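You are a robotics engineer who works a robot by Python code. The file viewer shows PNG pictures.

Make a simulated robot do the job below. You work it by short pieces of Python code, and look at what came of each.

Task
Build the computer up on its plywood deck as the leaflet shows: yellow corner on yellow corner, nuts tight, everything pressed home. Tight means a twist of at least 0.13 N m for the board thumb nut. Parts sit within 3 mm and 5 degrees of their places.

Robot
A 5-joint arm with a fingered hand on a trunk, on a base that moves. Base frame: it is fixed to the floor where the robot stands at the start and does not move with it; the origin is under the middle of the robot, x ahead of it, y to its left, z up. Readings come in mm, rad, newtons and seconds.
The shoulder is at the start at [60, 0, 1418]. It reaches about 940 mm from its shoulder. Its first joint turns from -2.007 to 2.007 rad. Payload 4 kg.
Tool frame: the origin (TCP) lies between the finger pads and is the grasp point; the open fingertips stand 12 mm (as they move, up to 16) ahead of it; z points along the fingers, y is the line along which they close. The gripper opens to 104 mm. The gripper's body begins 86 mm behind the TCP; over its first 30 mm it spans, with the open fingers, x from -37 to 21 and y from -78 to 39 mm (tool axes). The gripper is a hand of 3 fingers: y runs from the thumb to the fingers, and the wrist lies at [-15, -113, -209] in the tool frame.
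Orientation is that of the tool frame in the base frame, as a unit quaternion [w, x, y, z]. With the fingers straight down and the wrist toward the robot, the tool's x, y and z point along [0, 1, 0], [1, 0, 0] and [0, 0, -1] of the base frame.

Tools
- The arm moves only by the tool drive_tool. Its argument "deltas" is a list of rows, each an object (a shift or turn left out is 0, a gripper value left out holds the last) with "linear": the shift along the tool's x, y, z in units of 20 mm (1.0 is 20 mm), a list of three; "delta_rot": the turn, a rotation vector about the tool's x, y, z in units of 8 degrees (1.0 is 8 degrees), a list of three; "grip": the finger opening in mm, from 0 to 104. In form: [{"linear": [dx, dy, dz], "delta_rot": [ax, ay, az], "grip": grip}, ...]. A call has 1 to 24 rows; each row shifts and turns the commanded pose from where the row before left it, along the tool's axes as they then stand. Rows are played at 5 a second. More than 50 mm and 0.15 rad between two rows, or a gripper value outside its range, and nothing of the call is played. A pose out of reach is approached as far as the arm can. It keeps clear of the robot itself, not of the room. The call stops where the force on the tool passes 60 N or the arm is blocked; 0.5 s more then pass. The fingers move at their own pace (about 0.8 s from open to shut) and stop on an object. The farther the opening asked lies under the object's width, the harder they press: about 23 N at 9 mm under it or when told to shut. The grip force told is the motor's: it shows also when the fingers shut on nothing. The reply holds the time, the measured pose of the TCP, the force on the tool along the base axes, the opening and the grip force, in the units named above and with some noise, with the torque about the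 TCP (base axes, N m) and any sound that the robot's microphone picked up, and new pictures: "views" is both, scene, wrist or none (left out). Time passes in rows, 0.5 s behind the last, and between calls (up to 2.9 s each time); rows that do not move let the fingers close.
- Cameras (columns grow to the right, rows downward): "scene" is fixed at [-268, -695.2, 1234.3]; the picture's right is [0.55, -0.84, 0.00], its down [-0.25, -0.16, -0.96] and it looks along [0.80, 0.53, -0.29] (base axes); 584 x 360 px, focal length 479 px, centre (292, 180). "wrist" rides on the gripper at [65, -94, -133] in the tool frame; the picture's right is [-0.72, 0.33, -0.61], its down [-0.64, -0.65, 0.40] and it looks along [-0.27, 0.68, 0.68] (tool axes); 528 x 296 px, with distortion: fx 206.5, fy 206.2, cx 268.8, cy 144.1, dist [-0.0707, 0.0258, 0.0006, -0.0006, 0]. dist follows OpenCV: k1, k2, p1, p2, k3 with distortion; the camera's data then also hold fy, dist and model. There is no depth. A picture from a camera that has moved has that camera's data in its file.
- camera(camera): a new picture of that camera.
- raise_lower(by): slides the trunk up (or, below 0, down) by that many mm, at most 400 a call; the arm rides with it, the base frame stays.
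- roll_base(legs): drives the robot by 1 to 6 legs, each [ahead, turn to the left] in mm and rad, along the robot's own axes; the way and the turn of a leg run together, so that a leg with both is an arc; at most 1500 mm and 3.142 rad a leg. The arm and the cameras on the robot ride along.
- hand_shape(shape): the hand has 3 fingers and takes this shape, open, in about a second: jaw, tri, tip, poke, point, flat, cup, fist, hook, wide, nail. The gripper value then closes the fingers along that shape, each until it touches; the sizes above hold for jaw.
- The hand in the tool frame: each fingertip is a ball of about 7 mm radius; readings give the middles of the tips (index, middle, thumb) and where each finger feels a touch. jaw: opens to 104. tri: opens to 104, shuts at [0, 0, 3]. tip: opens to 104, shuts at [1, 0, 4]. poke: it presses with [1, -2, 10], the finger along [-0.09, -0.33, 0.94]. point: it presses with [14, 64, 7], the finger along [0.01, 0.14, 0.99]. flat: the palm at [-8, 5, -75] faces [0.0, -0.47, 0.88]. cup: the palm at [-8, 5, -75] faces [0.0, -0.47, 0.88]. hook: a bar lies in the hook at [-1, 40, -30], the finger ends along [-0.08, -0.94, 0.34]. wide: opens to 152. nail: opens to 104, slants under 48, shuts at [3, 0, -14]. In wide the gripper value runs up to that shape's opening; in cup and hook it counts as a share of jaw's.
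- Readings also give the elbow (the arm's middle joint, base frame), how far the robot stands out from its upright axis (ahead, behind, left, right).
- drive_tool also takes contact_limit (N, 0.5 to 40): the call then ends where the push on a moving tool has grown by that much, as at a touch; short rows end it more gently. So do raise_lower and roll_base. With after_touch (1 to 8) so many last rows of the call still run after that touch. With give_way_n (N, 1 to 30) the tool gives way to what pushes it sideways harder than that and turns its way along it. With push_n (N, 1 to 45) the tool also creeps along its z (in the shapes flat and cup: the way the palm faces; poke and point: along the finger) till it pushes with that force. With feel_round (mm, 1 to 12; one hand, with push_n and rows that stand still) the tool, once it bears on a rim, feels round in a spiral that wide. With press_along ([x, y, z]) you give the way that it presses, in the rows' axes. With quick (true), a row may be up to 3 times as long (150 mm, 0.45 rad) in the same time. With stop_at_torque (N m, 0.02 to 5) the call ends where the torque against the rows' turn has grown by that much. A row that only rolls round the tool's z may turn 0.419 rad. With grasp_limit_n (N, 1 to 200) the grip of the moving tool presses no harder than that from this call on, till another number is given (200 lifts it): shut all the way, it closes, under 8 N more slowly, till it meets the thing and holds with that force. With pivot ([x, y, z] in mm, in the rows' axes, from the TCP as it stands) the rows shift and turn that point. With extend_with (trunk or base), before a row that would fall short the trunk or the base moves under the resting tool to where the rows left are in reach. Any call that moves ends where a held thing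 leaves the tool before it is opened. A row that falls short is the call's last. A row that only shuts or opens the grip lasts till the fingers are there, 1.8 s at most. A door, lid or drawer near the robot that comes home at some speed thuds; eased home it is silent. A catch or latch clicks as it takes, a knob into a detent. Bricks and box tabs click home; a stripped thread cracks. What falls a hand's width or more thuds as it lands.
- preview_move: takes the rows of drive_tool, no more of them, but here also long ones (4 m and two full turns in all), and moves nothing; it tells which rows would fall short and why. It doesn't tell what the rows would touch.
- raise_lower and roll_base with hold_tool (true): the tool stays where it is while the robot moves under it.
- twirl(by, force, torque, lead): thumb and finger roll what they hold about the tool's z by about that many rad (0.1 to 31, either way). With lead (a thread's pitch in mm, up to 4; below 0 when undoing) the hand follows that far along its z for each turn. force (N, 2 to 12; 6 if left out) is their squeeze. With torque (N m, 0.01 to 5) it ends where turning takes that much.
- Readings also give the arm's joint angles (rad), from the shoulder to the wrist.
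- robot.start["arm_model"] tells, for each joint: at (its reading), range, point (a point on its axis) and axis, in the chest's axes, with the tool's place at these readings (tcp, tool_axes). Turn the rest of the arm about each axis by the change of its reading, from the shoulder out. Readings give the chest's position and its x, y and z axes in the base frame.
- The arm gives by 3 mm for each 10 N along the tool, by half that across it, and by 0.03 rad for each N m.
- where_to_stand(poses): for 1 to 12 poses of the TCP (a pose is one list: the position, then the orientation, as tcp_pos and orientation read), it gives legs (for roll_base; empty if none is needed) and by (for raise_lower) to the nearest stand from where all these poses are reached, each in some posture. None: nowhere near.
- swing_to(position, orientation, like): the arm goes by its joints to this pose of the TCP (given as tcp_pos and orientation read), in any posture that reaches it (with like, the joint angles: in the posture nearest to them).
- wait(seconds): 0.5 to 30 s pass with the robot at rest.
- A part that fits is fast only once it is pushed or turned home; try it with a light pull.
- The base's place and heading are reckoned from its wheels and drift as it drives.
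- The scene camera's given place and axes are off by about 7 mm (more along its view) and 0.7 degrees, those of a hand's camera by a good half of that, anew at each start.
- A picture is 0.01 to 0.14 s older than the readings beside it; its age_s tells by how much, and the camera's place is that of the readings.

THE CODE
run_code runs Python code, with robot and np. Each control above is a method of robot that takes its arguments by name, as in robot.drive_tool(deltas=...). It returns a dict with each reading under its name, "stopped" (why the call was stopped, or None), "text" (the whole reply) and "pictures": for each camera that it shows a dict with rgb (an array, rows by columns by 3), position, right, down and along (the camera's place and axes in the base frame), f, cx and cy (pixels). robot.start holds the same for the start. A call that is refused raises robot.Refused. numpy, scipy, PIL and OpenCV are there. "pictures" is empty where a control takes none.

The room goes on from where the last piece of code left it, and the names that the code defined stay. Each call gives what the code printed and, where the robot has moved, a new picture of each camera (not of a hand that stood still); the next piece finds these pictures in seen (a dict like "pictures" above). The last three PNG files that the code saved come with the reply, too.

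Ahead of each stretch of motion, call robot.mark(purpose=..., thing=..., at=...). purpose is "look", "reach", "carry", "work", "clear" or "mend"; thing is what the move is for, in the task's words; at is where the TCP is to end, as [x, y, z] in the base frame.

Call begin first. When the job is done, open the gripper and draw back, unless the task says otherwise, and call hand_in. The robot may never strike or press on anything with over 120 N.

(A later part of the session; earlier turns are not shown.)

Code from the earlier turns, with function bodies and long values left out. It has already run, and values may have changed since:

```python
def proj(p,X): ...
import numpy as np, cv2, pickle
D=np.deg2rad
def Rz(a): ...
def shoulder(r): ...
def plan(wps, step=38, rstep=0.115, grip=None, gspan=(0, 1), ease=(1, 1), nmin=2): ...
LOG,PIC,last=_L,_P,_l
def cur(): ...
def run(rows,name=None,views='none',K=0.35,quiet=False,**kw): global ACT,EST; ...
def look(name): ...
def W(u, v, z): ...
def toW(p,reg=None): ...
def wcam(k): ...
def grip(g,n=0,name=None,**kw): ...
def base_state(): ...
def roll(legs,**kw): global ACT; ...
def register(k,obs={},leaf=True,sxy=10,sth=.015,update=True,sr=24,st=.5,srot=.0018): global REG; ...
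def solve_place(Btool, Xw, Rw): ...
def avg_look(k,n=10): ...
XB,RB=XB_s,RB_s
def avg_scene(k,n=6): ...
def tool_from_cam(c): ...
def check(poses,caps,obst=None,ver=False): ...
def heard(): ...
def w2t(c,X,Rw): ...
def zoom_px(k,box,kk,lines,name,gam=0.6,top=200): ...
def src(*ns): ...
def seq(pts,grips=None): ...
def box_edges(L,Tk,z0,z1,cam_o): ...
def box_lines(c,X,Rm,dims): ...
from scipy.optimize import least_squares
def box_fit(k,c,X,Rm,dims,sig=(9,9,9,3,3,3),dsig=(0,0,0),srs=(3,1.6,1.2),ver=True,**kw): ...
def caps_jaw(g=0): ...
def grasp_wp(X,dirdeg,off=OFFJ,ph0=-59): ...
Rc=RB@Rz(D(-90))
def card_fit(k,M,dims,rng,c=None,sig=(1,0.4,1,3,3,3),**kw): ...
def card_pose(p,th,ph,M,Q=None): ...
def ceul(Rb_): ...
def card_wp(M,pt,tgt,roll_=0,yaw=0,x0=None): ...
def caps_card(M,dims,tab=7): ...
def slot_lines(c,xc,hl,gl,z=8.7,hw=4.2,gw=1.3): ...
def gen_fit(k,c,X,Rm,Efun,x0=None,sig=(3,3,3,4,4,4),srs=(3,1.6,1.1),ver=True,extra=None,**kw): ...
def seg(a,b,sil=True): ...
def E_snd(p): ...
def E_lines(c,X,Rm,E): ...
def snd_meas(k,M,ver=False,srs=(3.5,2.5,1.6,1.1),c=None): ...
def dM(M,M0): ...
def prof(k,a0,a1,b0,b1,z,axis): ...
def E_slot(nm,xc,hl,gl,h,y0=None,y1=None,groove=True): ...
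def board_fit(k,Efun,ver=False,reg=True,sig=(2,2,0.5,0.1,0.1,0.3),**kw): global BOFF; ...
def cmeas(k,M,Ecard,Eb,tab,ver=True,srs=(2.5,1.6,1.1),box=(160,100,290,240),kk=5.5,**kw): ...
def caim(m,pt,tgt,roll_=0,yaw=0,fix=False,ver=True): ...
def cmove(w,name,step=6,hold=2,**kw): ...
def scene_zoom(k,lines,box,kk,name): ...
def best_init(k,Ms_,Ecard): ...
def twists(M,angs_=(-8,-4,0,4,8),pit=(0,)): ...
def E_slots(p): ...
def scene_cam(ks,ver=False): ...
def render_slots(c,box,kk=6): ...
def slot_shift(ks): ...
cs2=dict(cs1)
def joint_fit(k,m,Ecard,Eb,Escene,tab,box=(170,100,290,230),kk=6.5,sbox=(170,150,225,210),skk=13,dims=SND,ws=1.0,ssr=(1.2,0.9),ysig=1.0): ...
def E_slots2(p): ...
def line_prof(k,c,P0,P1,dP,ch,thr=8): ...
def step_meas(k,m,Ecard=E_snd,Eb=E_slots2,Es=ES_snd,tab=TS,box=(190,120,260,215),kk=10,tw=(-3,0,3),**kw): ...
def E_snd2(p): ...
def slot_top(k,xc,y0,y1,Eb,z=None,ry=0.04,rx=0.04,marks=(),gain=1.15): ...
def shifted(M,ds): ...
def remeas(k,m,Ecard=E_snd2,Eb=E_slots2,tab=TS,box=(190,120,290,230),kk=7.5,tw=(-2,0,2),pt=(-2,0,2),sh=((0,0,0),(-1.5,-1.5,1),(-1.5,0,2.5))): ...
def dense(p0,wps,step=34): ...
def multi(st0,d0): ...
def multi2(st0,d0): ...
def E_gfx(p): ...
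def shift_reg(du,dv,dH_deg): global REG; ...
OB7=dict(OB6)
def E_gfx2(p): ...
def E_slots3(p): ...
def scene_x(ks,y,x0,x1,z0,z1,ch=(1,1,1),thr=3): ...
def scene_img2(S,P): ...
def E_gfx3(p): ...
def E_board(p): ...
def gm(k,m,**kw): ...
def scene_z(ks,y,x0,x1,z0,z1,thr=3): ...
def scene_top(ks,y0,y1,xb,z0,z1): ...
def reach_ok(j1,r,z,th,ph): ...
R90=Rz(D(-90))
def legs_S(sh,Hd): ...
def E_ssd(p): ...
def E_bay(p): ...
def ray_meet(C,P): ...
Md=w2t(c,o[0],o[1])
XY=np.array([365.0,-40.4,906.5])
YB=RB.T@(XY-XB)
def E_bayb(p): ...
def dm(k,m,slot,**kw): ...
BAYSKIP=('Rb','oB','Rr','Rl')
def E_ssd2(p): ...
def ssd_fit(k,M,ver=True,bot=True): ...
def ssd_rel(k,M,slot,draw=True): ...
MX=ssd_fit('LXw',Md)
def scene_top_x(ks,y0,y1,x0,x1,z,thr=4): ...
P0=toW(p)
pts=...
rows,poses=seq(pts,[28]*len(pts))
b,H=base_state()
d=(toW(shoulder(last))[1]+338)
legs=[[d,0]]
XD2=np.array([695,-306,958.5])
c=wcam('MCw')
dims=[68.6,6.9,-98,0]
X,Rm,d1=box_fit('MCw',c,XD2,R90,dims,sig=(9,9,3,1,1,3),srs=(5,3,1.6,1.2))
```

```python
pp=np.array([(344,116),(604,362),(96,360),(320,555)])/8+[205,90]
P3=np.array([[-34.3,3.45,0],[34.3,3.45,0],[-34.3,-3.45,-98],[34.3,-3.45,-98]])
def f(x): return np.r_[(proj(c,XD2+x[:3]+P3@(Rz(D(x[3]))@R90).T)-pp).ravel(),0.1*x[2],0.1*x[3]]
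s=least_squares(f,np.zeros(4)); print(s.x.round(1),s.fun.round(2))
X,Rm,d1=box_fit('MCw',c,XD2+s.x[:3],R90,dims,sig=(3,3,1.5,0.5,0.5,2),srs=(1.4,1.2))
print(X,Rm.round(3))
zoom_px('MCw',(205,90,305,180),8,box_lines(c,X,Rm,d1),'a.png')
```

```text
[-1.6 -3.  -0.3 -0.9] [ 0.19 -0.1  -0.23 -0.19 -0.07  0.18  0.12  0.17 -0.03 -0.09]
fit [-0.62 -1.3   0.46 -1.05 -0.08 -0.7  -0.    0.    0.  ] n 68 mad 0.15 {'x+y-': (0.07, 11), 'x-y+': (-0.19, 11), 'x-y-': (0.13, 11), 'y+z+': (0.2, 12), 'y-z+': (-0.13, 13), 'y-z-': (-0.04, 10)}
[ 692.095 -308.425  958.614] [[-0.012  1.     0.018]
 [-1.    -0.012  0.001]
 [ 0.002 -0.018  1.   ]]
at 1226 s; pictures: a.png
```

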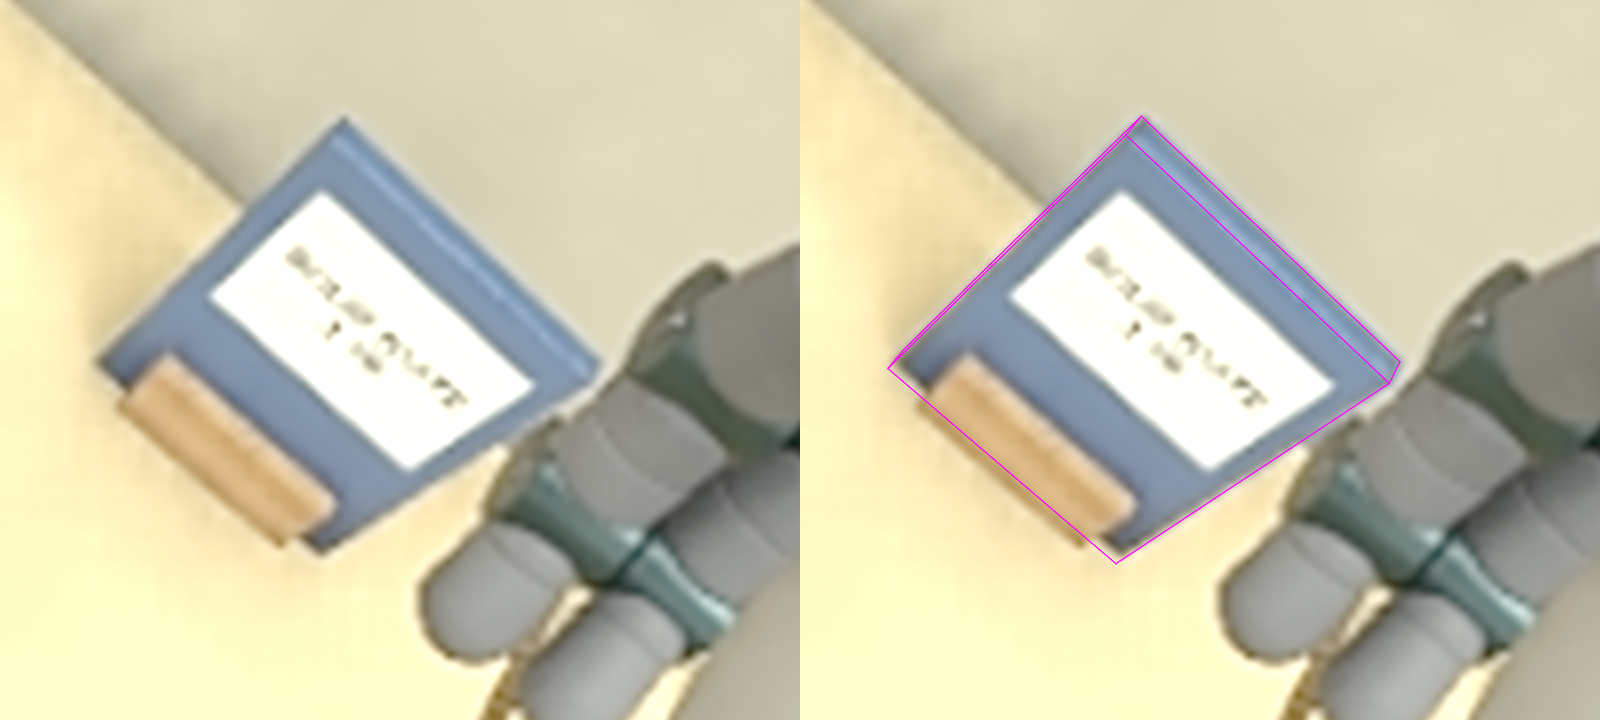

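```python
XE2=np.array([692.6,-308.6,958.6])
g=grasp_wp(XE2+[0,0.8,-13],0,ph0=0); print(toW(g[0]),g[1:])
h=grasp_wp(XE2+[0,0.8,-13+36],0,ph0=0)
p,R,a=cur(); P0=toW(p); w0=(p,np.rad2deg(a[1]),np.rad2deg(a[2]))
Ph=toW(h[0])
pts=dense(w0,[(W(640,-313,1012),(w0[1]+h[1])/2,(w0[2]+h[2])/2),(W(Ph[0]-8,Ph[1],Ph[2]+10),h[1],h[2]),h],step=30)
for q in pts: print(toW(q[0]).round(1),round(q[1],1),round(q[2],1))
rows,poses=seq(pts,[28]*len(pts)); rows+=[dict(linear=[0,0,0])]
print(robot.preview_move(deltas=rows)['text'][:200])
run(rows,'MD'); avg_look('MDw',10)
c=wcam('MDw')
X,Rm,d1=box_fit('MDw',c,XE2,R90,dims,sig=(3,3,1.5,0.5,0.5,2),srs=(2,1.4,1.2))
print(X,Rm.round(3))
zoom_px('MDw',(180,160,300,280),6.5,box_lines(c,X,Rm,d1),'a.png')
```

```text
[ 693.1  -307.84  948.6 ] (np.float64(52.99413392691472), np.float64(1.2711118662715035))
[ 575.  -318.9 1024.5] 53.2 0.4
[ 605.3 -316.3 1019.8] 53.1 0.6
[ 634.8 -313.5 1013.3] 53.1 0.8
[ 664.4 -310.  1005. ] 53.0 1.1
[ 685.4 -307.8  994.4] 53.0 1.3
[ 693.1 -307.8  984.6] 53.0 1.3
every row is in reach
fingertips at the last pose, as now bent (base frame): [[569.0, -537.0, 981.0], [563.0, -552.0, 981.0], [527.0, -527.0, 982.0]]
t 1228.1 az,th,ph [ 1.  53.1  1.3] F [ 0.4 -0.8 -0.1] M [-0.035  0.007  0.   ] gap 28.5 gf 0.0 
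   | stops so far: 3
   rows 7 est [ 693.1 -308.1  984.9] meas-cmd [ 0.1 -0.8  0.8] [-0.01  0.11 -0.01] tips [[6.8, 21.2, 4.3], [-10.9, 21.4, 3.8], [-0.2, -21.7, 3.4]]
fit [-0.62 -0.93  3.5   1.24 -0.27  0.69  0.    0.   -0.  ] n 86 mad 0.25 {'x+y-': (0.01, 11), 'x-y+': (0.19, 11), 'x-y-': (-0.11, 11), 'x-z-': (0.6, 1), 'y+z+': (0.04, 20), 'y-z+': (0.02, 17), 'y-z-': (0.02, 15)}
[ 691.67  -307.98   962.105] [[ 0.012  1.    -0.022]
 [-1.     0.012  0.005]
 [ 0.005  0.022  1.   ]]
at 1228 s; pictures: scene, wrist, a.png
```

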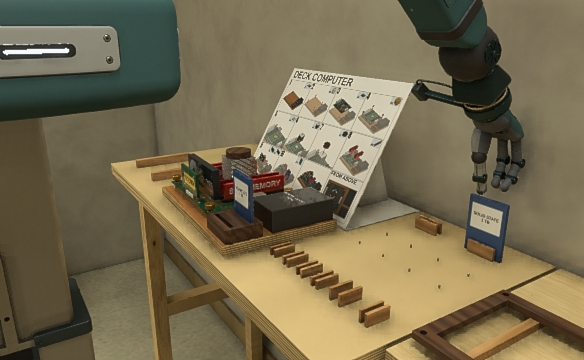

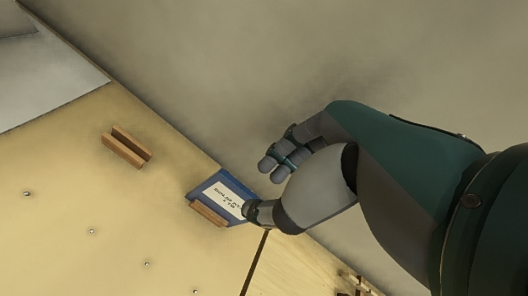

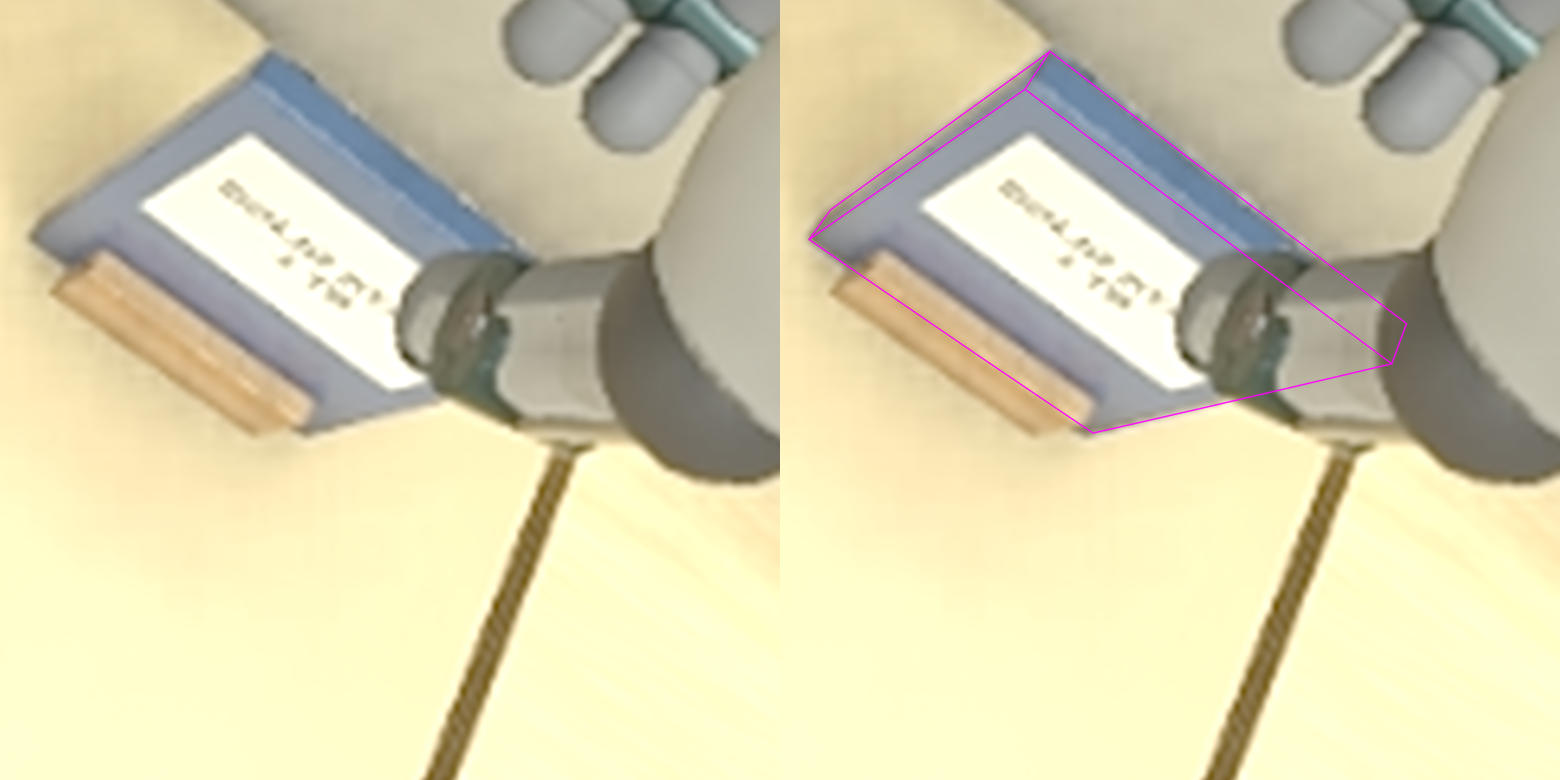

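```python
X,Rm,d1=box_fit('MDw',c,XE2,R90,dims,sig=(3,3,0.1,0.3,0.3,2),srs=(2,1.4,1.2)); print(X)
XE2=np.array([693.3,-309.0,958.6])
g=grasp_wp(XE2+[0,0.8,-13],0,ph0=0)
p,R,a=cur(); w0=(p,np.rad2deg(a[1]),np.rad2deg(a[2]))
pts=dense(w0,[g],step=12)
rows,poses=seq(pts,[28,26,20,16][:len(pts)]+[15]*(len(pts)-4)); rows+=[dict(linear=[0,0,0],grip=15)]
print(len(rows))
run(rows,'ME'); avg_look('MEw',10)
print(last['fingertips'],last.get('touch'),last['force'])
c=wcam('MEw')
X,Rm,d1=box_fit('MEw',c,XE2,R90,dims,sig=(3,3,0.3,0.3,0.3,2),srs=(2,1.4,1.2))
print(X,w2t(c,X,Rm)[0])
zoom_px('MEw',(170,140,300,280),5.8,box_lines(c,X,Rm,d1),'a.png')
```

```text
fit [ 0.59  1.22  0.    0.9  -0.06 -0.83  0.   -0.   -0.  ] n 85 mad 0.16 {'x+y-': (-0.02, 12), 'x-y+': (0.37, 11), 'x-y-': (-0.11, 11), 'x-z-': (0.95, 1), 'y+z+': (-0.11, 18), 'y-z+': (0.08, 17), 'y-z-': (0.02, 15)}
[ 693.819 -309.187  958.603]
6
t 1229.7 az,th,ph [ 1.  53.1  1.3] F [-0.2  0.  -0.4] M [-0.015 -0.017  0.01 ] gap 16.0 gf 0.0 
   | stops so far: 3
   rows 6 est [ 693.8 -308.6  948.5] meas-cmd [-0.  -0.9 -0.2] [ 0.02  0.15 -0.05] tips [[6.6, 14.0, 4.0], [-10.4, 14.0, 4.3], [-0.1, -13.0, 1.8]]
[[6.6, 14.0, 4.0], [-10.4, 14.0, 4.3], [-0.1, -13.0, 1.8]] None [-0.2, 0.1, -0.4]
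fit [ 0.24 -0.6   0.16  1.61 -0.49 -0.96  0.   -0.   -0.  ] n 94 mad 0.14 {'x+y-': (-0.12, 12), 'x-y+': (0.7, 15), 'x-y-': (-0.04, 15), 'x-z+': (-0.1, 2), 'y+z+': (-0.11, 16), 'y-z+': (0.13, 17), 'y-z-': (0.09, 17)}
[ 692.695 -309.239  958.761] [ -0.54   -1.083 -10.23 ]
at 1230 s; pictures: scene, wrist, a.png
```

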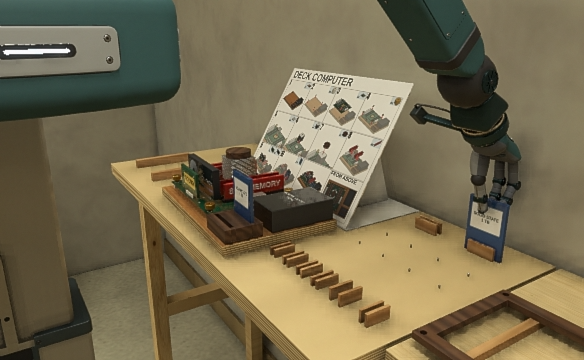

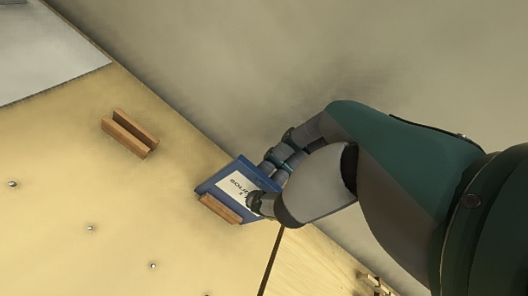

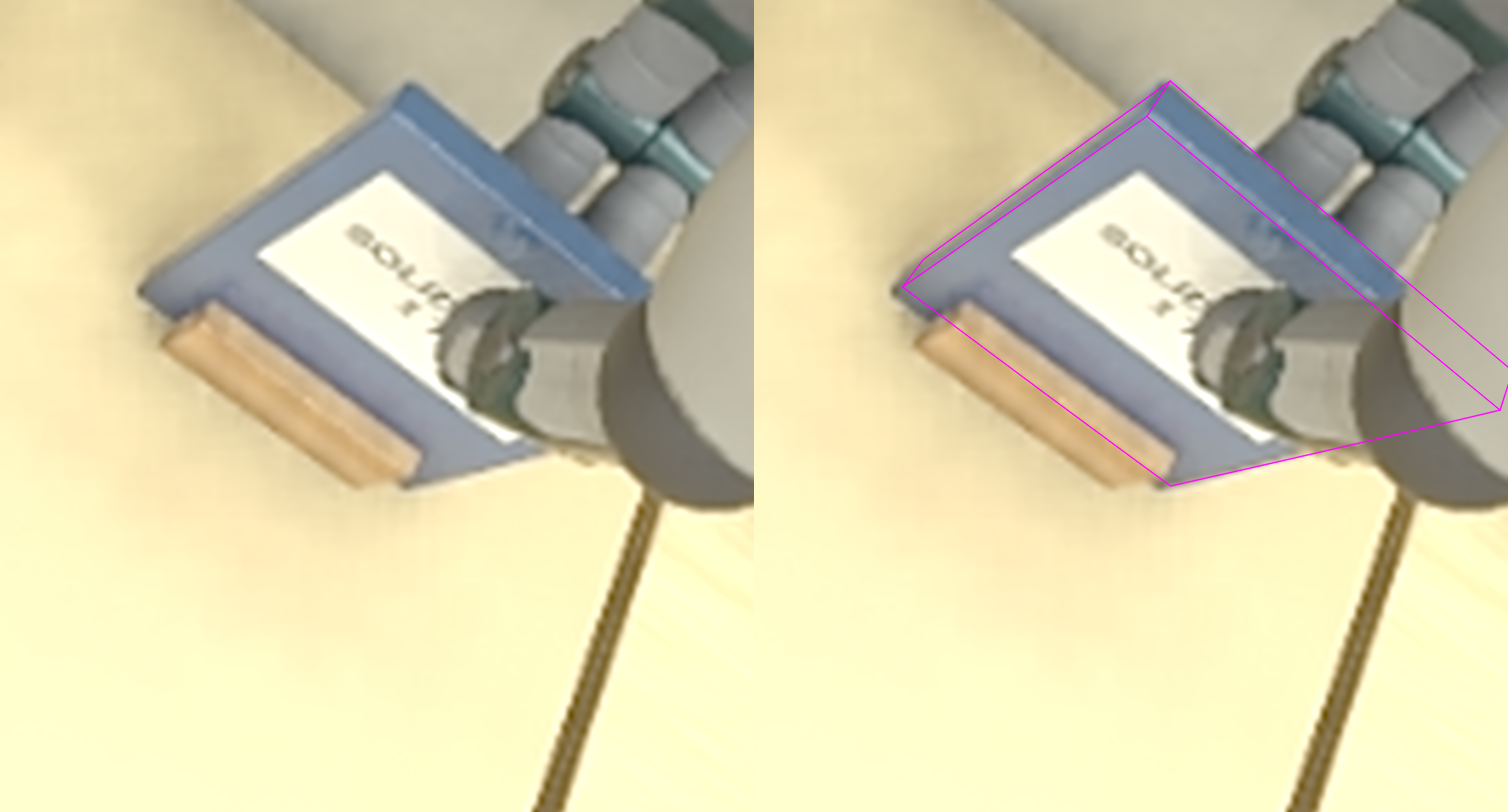

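```python
grip(0,2,'MF',grasp_limit_n=12)
avg_look('MFw',10)
print(last['fingertips'],last.get('touch'),last['force'],last['moment'],last['finger_gap'])
c=wcam('MFw')
X,Rm,d1=box_fit('MFw',c,XE2,R90,dims,sig=(3,3,0.3,0.5,0.3,2),srs=(2,1.4,1.2))
M2=w2t(c,X,Rm); print(X,M2)
print(MX,Md)
zoom_px('MFw',(170,140,300,280),5.8,box_lines(c,X,Rm,d1),'a.png')
```

```text
t 1231.0 az,th,ph [ 1.  53.1  1.3] F [0.4 0.1 0.6] M [-0.017  0.015  0.01 ] gap 5.2 gf 12.3 
   | mean force: [0.16, -0.05, 0.0]
   | touch: [[6.1, 3.2, 3.2], [-10.0, 2.7, 4.3], [-0.1, -3.9, 1.3]]
   | stops so far: 3
   rows 3 est [ 693.9 -308.8  948.5] meas-cmd [ 0.3 -0.6 -0.2] [ 0.01  0.09 -0.04] tips [[6.3, 8.1, 3.1], [-9.8, 7.6, 3.5], [-0.1, -9.8, 2.4]]
[[6.3, 8.1, 3.1], [-9.8, 7.6, 3.5], [-0.1, -9.8, 2.4]] [[6.1, 3.2, 3.2], [-10.0, 2.7, 4.3], [-0.1, -3.9, 1.3]] [0.4, -0.1, 0.6] [-0.01, 0.02, 0.01] 5.2
fit [ 0.35 -0.86  0.12  1.76 -0.27 -0.28  0.    0.   -0.  ] n 96 mad 0.16 {'x+y-': (-0.04, 14), 'x-y+': (0.63, 15), 'x-y-': (-0.08, 15), 'x-z+': (-0.25, 2), 'y+z+': (-0.06, 16), 'y-z+': (-0.02, 17), 'y-z-': (0.03, 17)}
[ 692.44  -309.353  958.724] (array([ -0.441,  -1.426, -10.251]), array([[-1.   , -0.004,  0.019],
       [-0.005,  0.999, -0.032],
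       [-0.018, -0.032, -0.999]]))
(array([-1.196, -1.151, -9.899]), array([[-0.999, -0.023,  0.03 ],
       [-0.022,  0.999,  0.035],
       [-0.031,  0.034, -0.999]])) (array([ -0.962,  -1.56 , -10.339]), array([[-0.999, -0.023,  0.029],
       [-0.022,  0.999,  0.029],
       [-0.03 ,  0.028, -0.999]]))
at 1231 s; pictures: scene, wrist, a.png
```

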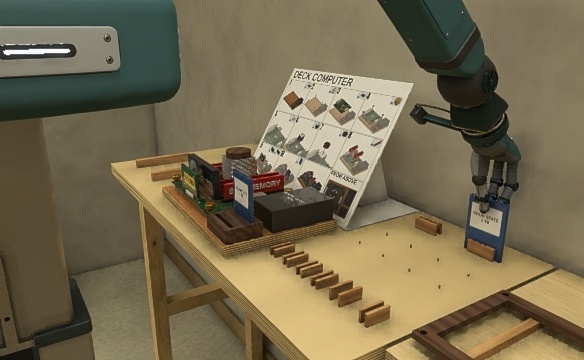

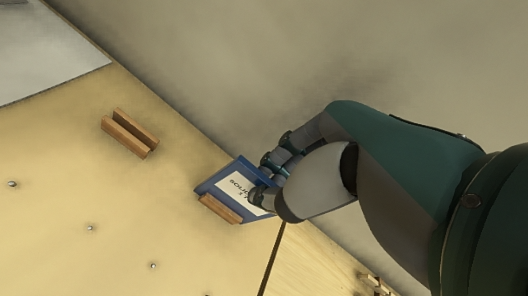

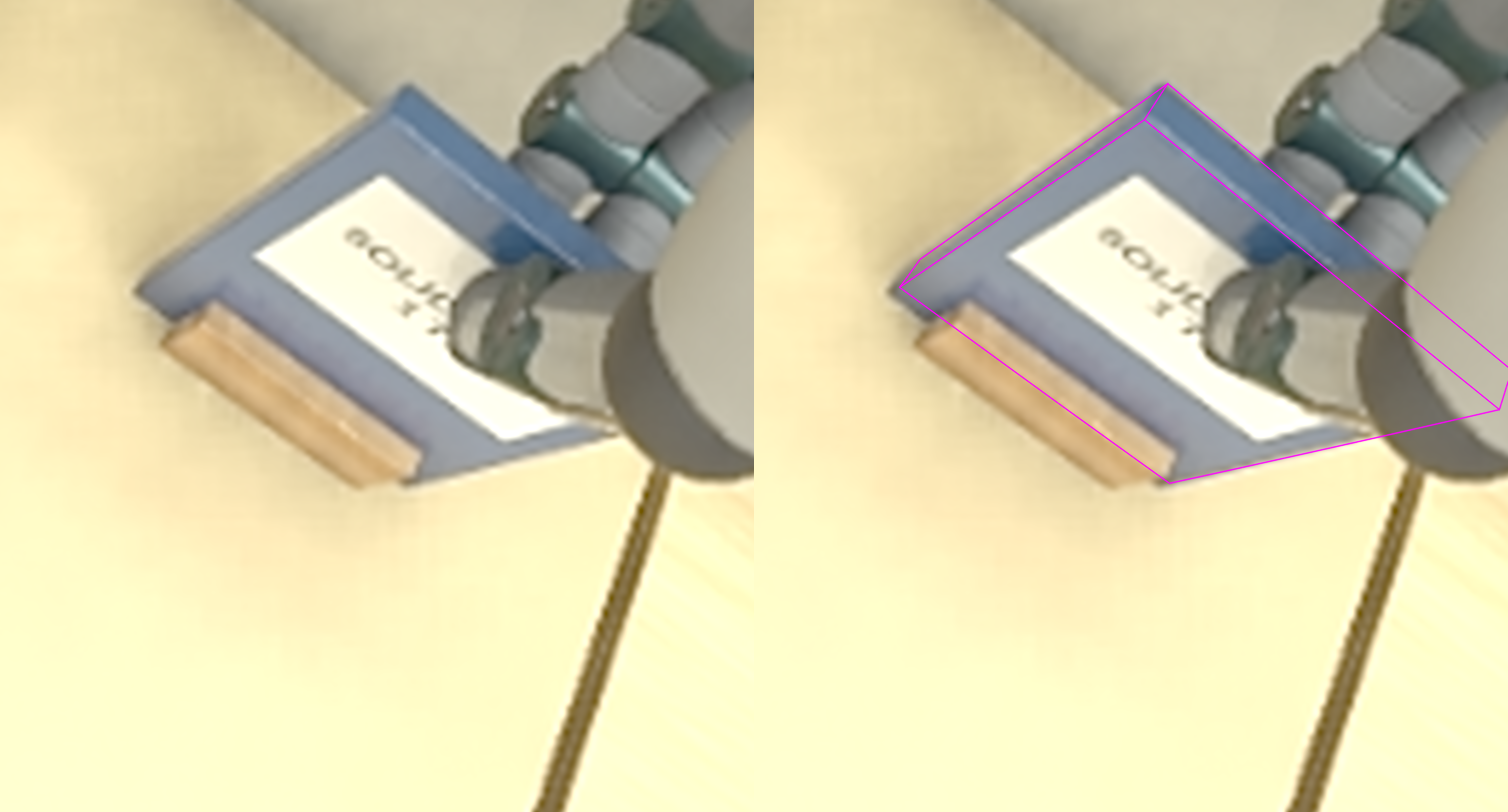

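```python
p,R,a=cur(); P0=toW(p); w0=(p,np.rad2deg(a[1]),np.rad2deg(a[2]))
sh=toW(shoulder(last))
vv=lambda u: P0[1]+(u-P0[0])*np.tan(D(1.0))
pts=[(W(P0[0],P0[1],P0[2]+dz),w0[1],w0[2]) for dz in (4,12,24)]
pts+=dense(pts[-1],[(W(P0[0]-4,P0[1],P0[2]+42),w0[1],w0[2]),(W(650,vv(650),1010),53,1.3),(W(500,vv(500),1018),52.6,1.3),(W(346,vv(346),1016),52.2,1.3)],step=34)
for q in pts: print(toW(q[0]).round(1),round(q[1],1),round(q[2],1))
rows,poses=seq(pts); rows+=[dict(linear=[0,0,0])]
t_=robot.preview_move(deltas=rows)['text']; print(t_[:200])
assert t_.startswith('every row')
robot.mark(purpose='carry',thing='second solid state drive',at=[float(x) for x in W(346,-39,974)])
run(rows,'MG'); avg_look('MGw',12)
print(last['fingertips'],last.get('touch'),last['force'],last['finger_gap'],heard())
M2=ssd_fit('MGw',M2); print(M2)
c=wcam('MGw'); Pw,Rw=tool_from_cam(c)
zoom_px('MGw',(170,140,300,280),5.8,E_lines(c,Pw+Rw@M2[0],Rw@M2[1],E_ssd([])),'a.png')
```

```text
[ 693.9 -308.8  952.5] 53.0 1.3
[ 693.9 -308.8  960.5] 53.0 1.3
[ 693.9 -308.8  972.5] 53.0 1.3
[ 689.1 -308.8  991.8] 53.0 1.3
[ 658.3 -309.4 1008.4] 53.0 1.3
[ 625.3 -310.  1012.6] 53.0 1.3
[ 591.6 -310.6 1015.2] 52.9 1.3
[ 557.2 -311.2 1016.9] 52.8 1.3
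[ 522.7 -311.8 1017.8] 52.7 1.3
[ 488.6 -312.4 1018. ] 52.6 1.3
[ 454.7 -312.9 1017.9] 52.5 1.3
[ 420.7 -313.5 1017.7] 52.4 1.3
[ 386.8 -314.1 1017.2] 52.3 1.3
[ 359.6 -314.6 1016.5] 52.2 1.3
[ 346.  -314.8 1016. ] 52.2 1.3
every row is in reach
fingertips at the last pose, as now bent (base frame): [[230.0, -413.0, 1013.0], [225.0, -428.0, 1012.0], [212.0, -412.0, 1014.0]]
t 1234.4 az,th,ph [ 1.  52.3  1.3] F [-0.6  0.3 -0.5] M [ 0.042 -0.047  0.02 ] gap 3.9 gf 12.0 
   | touch: [[5.8, 3.4, 2.6], [-9.9, 2.7, 4.1], [1.0, -4.0, 2.8]]
   | stops so far: 3
   rows 16 est [ 345.9 -314.9 1015.9] meas-cmd [-0.2 -0.2 -0.2] [ 0.01  0.05 -0.04] tips [[5.9, 6.8, 3.9], [-9.8, 7.6, 3.5], [1.1, -10.8, 0.7]]
[[5.9, 6.8, 3.9], [-9.8, 7.6, 3.5], [1.1, -10.8, 0.7]] [[5.8, 3.4, 2.6], [-9.9, 2.7, 4.1], [1.0, -4.0, 2.8]] [-0.4, 0.5, -0.5] 3.9 []
MGw ssd [-1.33 -0.36  1.13 -2.04 -0.75 -0.61] {'bot': 1.21, 'far': 0.43, 'lB': 0.11, 'lL': 0.42, 'lR': 0.24, 'lT': -0.29, 'nearB': 0.02, 'nearF': -0.28, 'topB': -0.4, 'topF': 0.13}
(array([  0.915,  -1.817, -11.347]), array([[-0.999, -0.016,  0.031],
       [-0.015,  1.   ,  0.004],
       [-0.031,  0.004, -1.   ]]))
at 1234 s; pictures: scene, wrist, a.png
```

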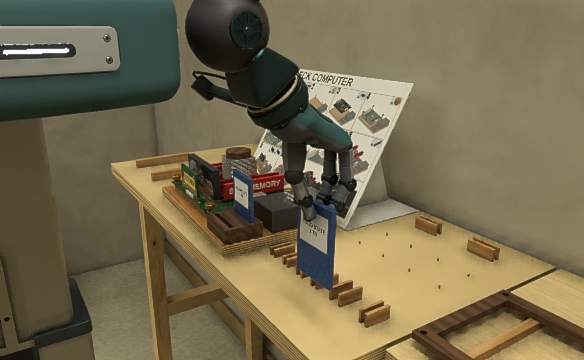

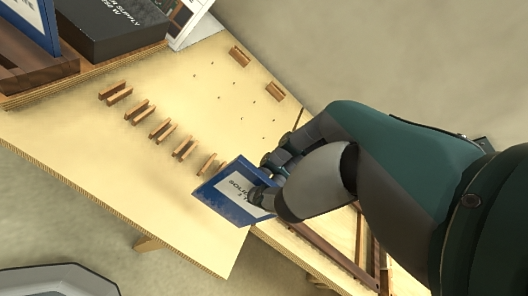

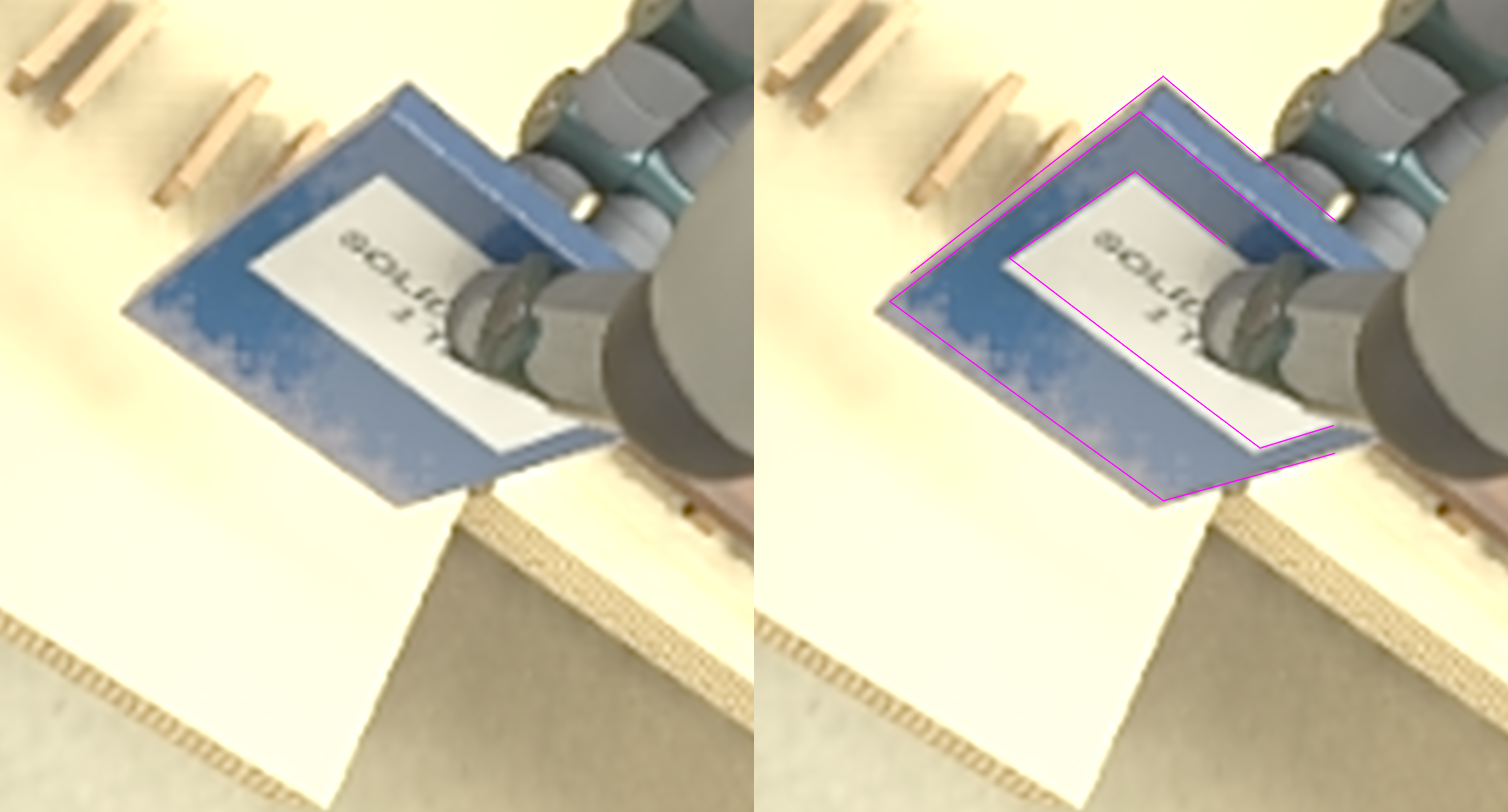

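```python
M2=MX
for i in range(3): M2=ssd_fit('MGw',M2)
print(M2)
zoom_px('MGw',(170,140,300,280),5.8,E_lines(c,Pw+Rw@M2[0],Rw@M2[1],E_ssd([])),'a.png')
out=solve_place(M2,XY+RB@[-19.05,0,101],Rc); print(toW(out[0]),out[1:])
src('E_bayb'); print(BAYSKIP); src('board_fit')
```

```text
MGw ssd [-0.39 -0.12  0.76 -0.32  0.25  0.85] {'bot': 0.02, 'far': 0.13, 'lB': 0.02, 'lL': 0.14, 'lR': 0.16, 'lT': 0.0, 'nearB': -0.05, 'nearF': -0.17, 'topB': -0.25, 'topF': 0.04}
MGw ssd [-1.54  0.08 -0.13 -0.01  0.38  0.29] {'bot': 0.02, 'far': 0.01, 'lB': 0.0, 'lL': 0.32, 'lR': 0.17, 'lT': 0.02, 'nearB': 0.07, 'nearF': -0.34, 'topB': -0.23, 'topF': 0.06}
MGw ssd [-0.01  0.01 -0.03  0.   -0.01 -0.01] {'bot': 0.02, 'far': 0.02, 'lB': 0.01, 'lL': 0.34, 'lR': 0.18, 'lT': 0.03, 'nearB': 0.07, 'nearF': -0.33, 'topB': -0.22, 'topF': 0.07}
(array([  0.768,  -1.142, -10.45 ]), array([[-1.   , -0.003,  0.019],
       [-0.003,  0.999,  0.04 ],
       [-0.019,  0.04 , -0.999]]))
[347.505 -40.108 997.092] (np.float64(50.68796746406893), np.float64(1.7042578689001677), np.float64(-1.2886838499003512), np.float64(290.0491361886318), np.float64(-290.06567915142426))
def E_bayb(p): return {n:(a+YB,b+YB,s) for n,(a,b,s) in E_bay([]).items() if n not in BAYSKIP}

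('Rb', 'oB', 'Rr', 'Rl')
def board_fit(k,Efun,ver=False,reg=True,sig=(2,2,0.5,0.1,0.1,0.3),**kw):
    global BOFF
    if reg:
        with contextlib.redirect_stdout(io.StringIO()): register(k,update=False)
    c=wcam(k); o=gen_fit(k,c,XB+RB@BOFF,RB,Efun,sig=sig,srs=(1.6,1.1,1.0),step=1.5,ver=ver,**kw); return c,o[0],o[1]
at 1234 s; pictures: a.png
```

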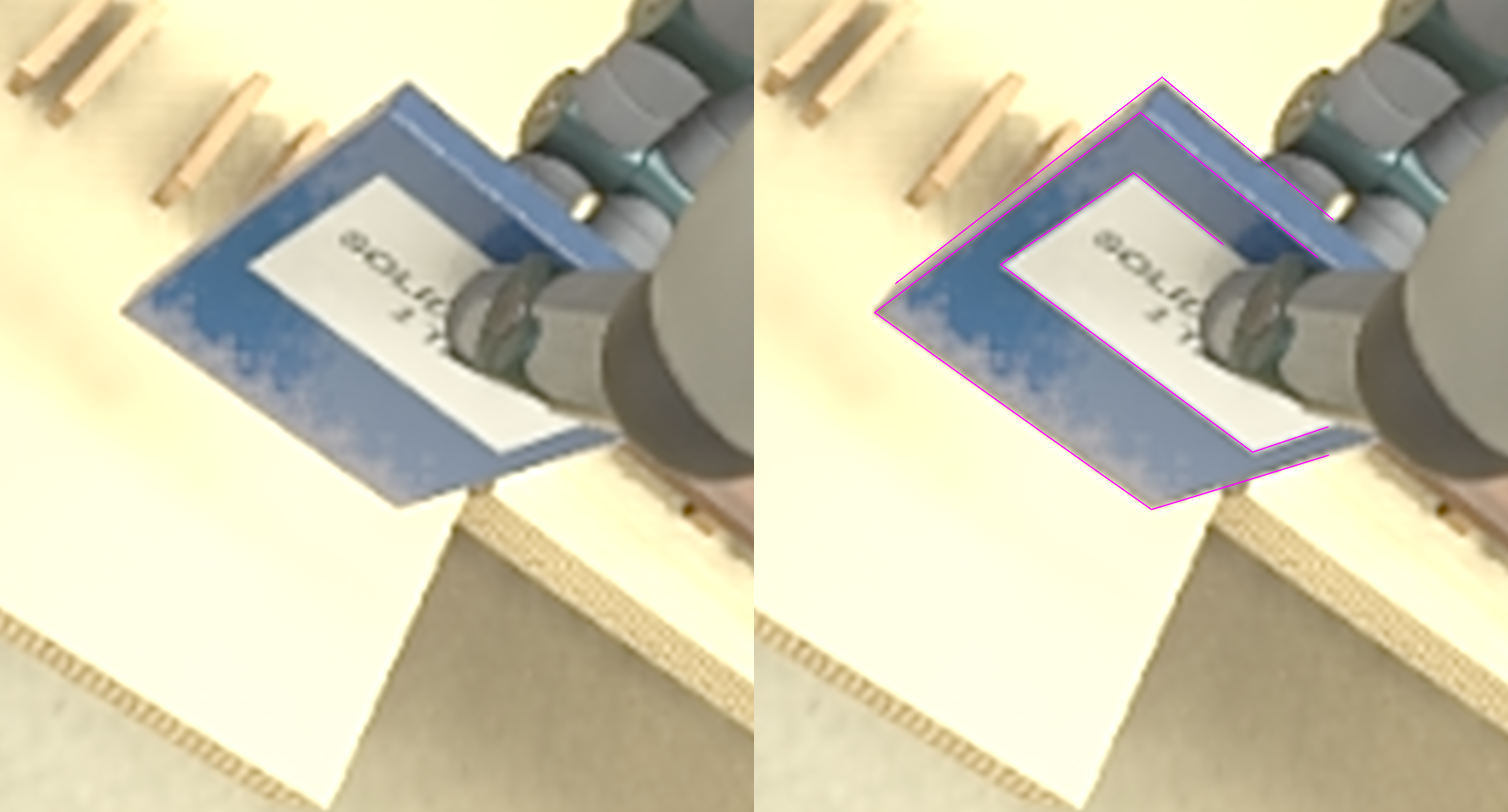

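```python
r=roll([[-288,0]])
look('MH'); avg_look('MHw',12)
register('MHw')
print(last['fingertips'],last.get('touch'),last['finger_gap'])
for i in range(2): M2=ssd_fit('MHw',M2)
print(M2)
BAYSKIP=('Rb','Rf','Rl','Rr','oB','Fb','Fr')
print(list(E_bay([]).keys()))
m=ssd_rel('MH',M2,-1)
out=solve_place(M2,XY+RB@[-19.05,0,101],Rc); print(toW(out[0]),out[1:])
```

```text
t 1236.5 az,th,ph [ 1.  52.4  1.4] F [-0.3 -0.2 -0.2] M [-0.013  0.005  0.   ] gap 4.5 gf 12.1 
   | touch: [[7.2, 3.1, 4.0], [-9.8, 2.0, 3.4], [1.4, -4.7, 3.1]]
   | stops so far: 3
   base [-36.5   5.9] H -90.63 shoulder [ -37.4  -54.1 1357.7] tcp [ 350.5  -31.2 1014.7] [286.0, 286.0, 437.0, 326.0]
reg MHw leaf 45 drift [ 1.8 -2. ] -0.07 extra [ 0.14 -0.1  -0.17] [-1.  -1.2 -0.2] rms 0.05 []
   tcp [ 348.9  -28.7 1014.7] shoulder [ -39.   -52.1 1357.7] H -90.57
[[5.9, 6.8, 3.9], [-10.5, 6.7, 2.8], [1.2, -10.1, 3.3]] [[7.2, 3.1, 4.0], [-9.8, 2.0, 3.4], [1.4, -4.7, 3.1]] 4.5
MHw ssd [-0.96  0.07  0.07  0.17 -2.   -2.05] {'bot': -0.08, 'far': -0.2, 'lB': 0.1, 'lL': 0.33, 'lR': 0.18, 'lT': -0.03, 'nearB': 0.11, 'nearF': -0.31, 'topB': -0.02, 'topF': -0.01}
MHw ssd [ 0.01  0.12 -0.1  -0.04 -0.21  0.02] {'bot': -0.08, 'far': -0.35, 'lB': 0.08, 'lL': 0.22, 'lR': 0.11, 'lT': -0.0, 'nearB': 0.08, 'nearF': -0.13, 'topB': -0.07, 'topF': 0.03}
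(array([  1.711,  -0.953, -10.395]), array([[-0.998, -0.039,  0.058],
       [-0.036,  0.999,  0.039],
       [-0.059,  0.036, -0.998]]))
['Fb', 'Ff', 'Fl', 'Fr', 'Rb', 'Rf', 'Rl', 'Rr', 'oF', 'oB', 'oL', 'oR']
MH bay off [-0.4  0.6  2. ] rpy [-1.44 -2.43  0.52] bottom vs slot: L [-0.94  7.53 17.55] R [-0.28  7.59 20.45]
[347.315 -40.592 997.068] (np.float64(50.669659145799045), np.float64(5.204204438904556), np.float64(3.4495578229848496), np.float64(-30.05375075569877), np.float64(30.127719225688583))
at 1236 s; pictures: scene, wrist, a.png
```

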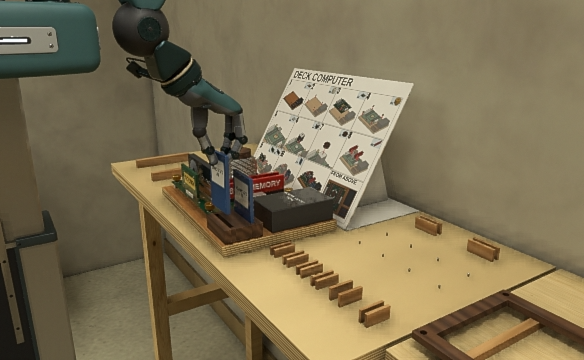

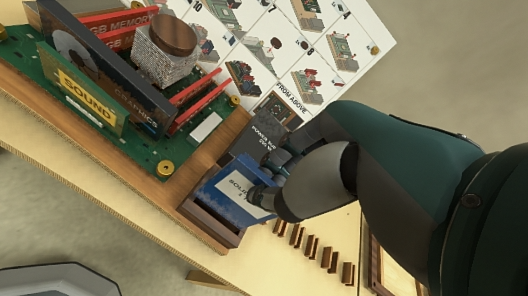

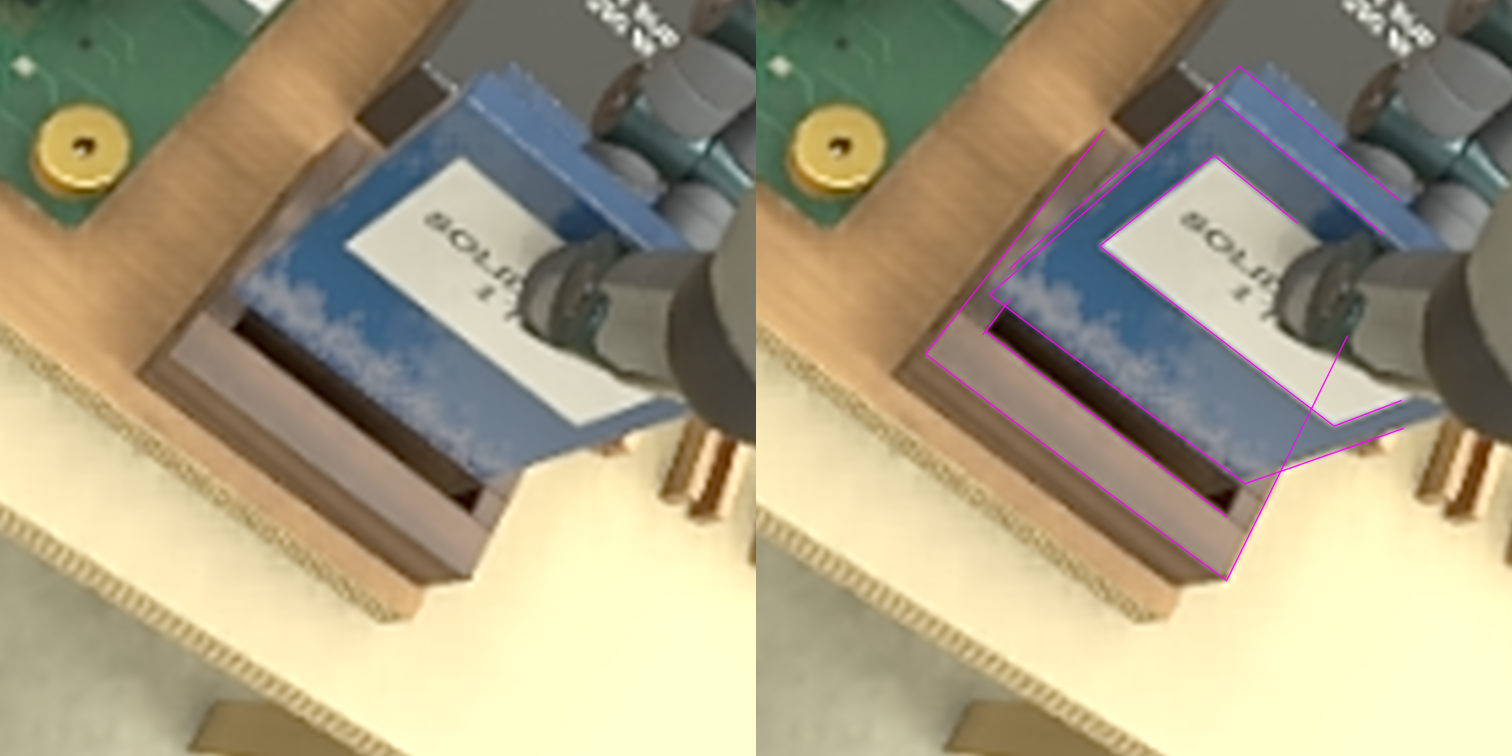

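```python
w=caim(m,(0,0,-98.2),YB+[-19.05,0,5.0])
for yaw in (0,0.5,1.0):
    caim(m,(0,0,-98.2),YB+[-19.05,0,5.0],yaw=yaw)
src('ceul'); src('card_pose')
rows,poses=plan([w,(w[0]-[0,0,30],w[1],w[2])],step=6,rstep=0.03)
print(robot.preview_move(deltas=rows)['text'][:200])
avg_scene('MHs',8)
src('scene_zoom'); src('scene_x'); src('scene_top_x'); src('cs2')
```

```text
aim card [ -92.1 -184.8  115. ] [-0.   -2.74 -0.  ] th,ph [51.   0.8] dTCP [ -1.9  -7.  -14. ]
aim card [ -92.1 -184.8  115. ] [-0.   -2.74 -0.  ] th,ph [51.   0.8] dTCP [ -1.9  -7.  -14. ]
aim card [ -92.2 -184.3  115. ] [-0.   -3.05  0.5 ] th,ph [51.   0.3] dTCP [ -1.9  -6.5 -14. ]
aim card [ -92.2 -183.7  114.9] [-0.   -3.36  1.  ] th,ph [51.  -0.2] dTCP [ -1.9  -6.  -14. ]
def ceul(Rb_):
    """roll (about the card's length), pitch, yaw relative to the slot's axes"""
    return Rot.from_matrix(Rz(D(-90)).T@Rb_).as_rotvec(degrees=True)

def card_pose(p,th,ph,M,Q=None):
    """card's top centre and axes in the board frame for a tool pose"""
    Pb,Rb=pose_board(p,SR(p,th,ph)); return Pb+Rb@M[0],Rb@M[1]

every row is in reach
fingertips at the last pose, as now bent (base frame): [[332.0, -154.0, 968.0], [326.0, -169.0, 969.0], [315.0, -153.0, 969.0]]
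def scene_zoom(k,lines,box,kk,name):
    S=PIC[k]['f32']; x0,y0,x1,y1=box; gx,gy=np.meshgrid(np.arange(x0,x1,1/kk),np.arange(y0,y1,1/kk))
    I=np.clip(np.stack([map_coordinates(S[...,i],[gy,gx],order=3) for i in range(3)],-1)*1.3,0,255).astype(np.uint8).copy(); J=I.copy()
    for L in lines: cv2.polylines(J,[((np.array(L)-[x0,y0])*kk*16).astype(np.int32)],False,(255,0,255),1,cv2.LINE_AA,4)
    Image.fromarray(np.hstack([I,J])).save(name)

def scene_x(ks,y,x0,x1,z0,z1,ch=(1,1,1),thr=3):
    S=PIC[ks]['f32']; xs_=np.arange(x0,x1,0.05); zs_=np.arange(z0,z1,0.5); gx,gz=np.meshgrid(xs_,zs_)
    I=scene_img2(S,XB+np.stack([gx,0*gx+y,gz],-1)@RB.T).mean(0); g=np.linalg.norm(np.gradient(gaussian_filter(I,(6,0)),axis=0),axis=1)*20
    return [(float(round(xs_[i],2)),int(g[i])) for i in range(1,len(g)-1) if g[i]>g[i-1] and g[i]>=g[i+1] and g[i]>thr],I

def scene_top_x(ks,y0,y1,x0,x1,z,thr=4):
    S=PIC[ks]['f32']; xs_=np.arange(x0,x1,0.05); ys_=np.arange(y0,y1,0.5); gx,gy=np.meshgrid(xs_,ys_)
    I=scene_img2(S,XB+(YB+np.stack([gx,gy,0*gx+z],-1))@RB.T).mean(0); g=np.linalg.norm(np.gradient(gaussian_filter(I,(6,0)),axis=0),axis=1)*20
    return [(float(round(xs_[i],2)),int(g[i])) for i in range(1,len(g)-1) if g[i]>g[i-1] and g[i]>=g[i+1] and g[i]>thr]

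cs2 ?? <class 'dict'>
at 1236 s; pictures: scene, wrist
```

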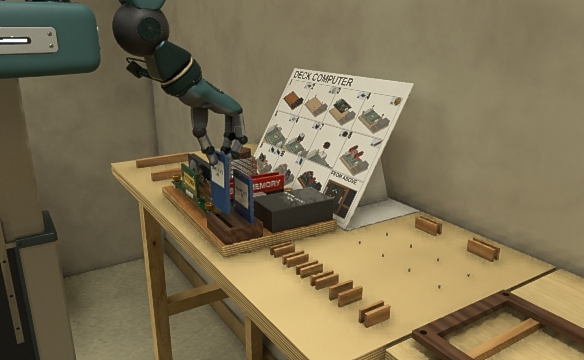

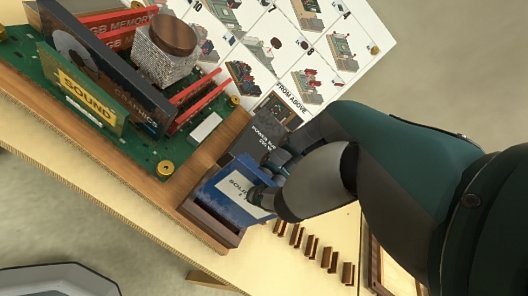

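```python
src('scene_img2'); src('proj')
def ssd_world(m): return XB+RB@m['X'],RB@m['R']
Xs,Rs=ssd_world(m)
def sproj(P):
    d=np.array(P)-cs2['position']; return np.stack([cs2['cx']+cs2['f']*(d@cs2['right'])/(d@cs2['along']),cs2['cy']+cs2['f']*(d@cs2['down'])/(d@cs2['along'])],-1)
print({k:(v if np.ndim(v)<2 else '..') for k,v in cs2.items()})
def sl(Xs,Rs):
    E=box_edges(68.5,6.9,-98.2,0,Rs.T@(cs2['position']-Xs)); return [sproj(Xs+np.linspace(a,b,4)@Rs.T) for a,b,s in E.values()]
def bayl(): return [sproj(XB+(np.linspace(a,b,4)+YB)@RB.T) for a,b,s in E_bay([]).values()]
X1=XY+RB@[19.05,0,78.4]
scene_zoom('MHs',sl(Xs,Rs)+bayl()+sl(X1,Rc),(200,145,275,250),9,'a.png')
```

```text
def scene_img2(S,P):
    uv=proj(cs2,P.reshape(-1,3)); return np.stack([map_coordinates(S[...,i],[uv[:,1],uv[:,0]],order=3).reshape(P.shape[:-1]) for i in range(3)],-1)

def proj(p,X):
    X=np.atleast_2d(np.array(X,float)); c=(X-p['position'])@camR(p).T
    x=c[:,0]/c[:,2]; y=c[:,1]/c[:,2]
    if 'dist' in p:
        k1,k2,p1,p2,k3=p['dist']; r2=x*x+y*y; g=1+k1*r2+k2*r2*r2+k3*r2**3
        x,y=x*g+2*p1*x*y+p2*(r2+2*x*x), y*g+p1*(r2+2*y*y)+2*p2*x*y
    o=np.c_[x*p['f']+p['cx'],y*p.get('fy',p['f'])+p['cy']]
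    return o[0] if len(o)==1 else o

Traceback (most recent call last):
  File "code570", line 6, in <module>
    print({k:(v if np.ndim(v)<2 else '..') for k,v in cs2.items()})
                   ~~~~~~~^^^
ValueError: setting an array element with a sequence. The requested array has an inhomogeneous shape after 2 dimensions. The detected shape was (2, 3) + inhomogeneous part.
at 1236 s; pictures: none, as the robot has not moved
```

```python
def sl(Xs,Rs):
    E=box_edges(68.5,6.9,-98.2,0,Rs.T@(cs2['position']-Xs)); return [proj(cs2,Xs+np.linspace(a,b,4)@Rs.T) for a,b,s in E.values()]
def bayl(): return [proj(cs2,XB+(np.linspace(a,b,4)+YB)@RB.T) for a,b,s in E_bay([]).values()]
X1=XY+RB@[19.05,0,78.4]
scene_zoom('MHs',sl(Xs,Rs)+bayl()+sl(X1,Rc),(200,145,275,250),9,'a.png')
```

```text
at 1236 s; pictures: a.png
```

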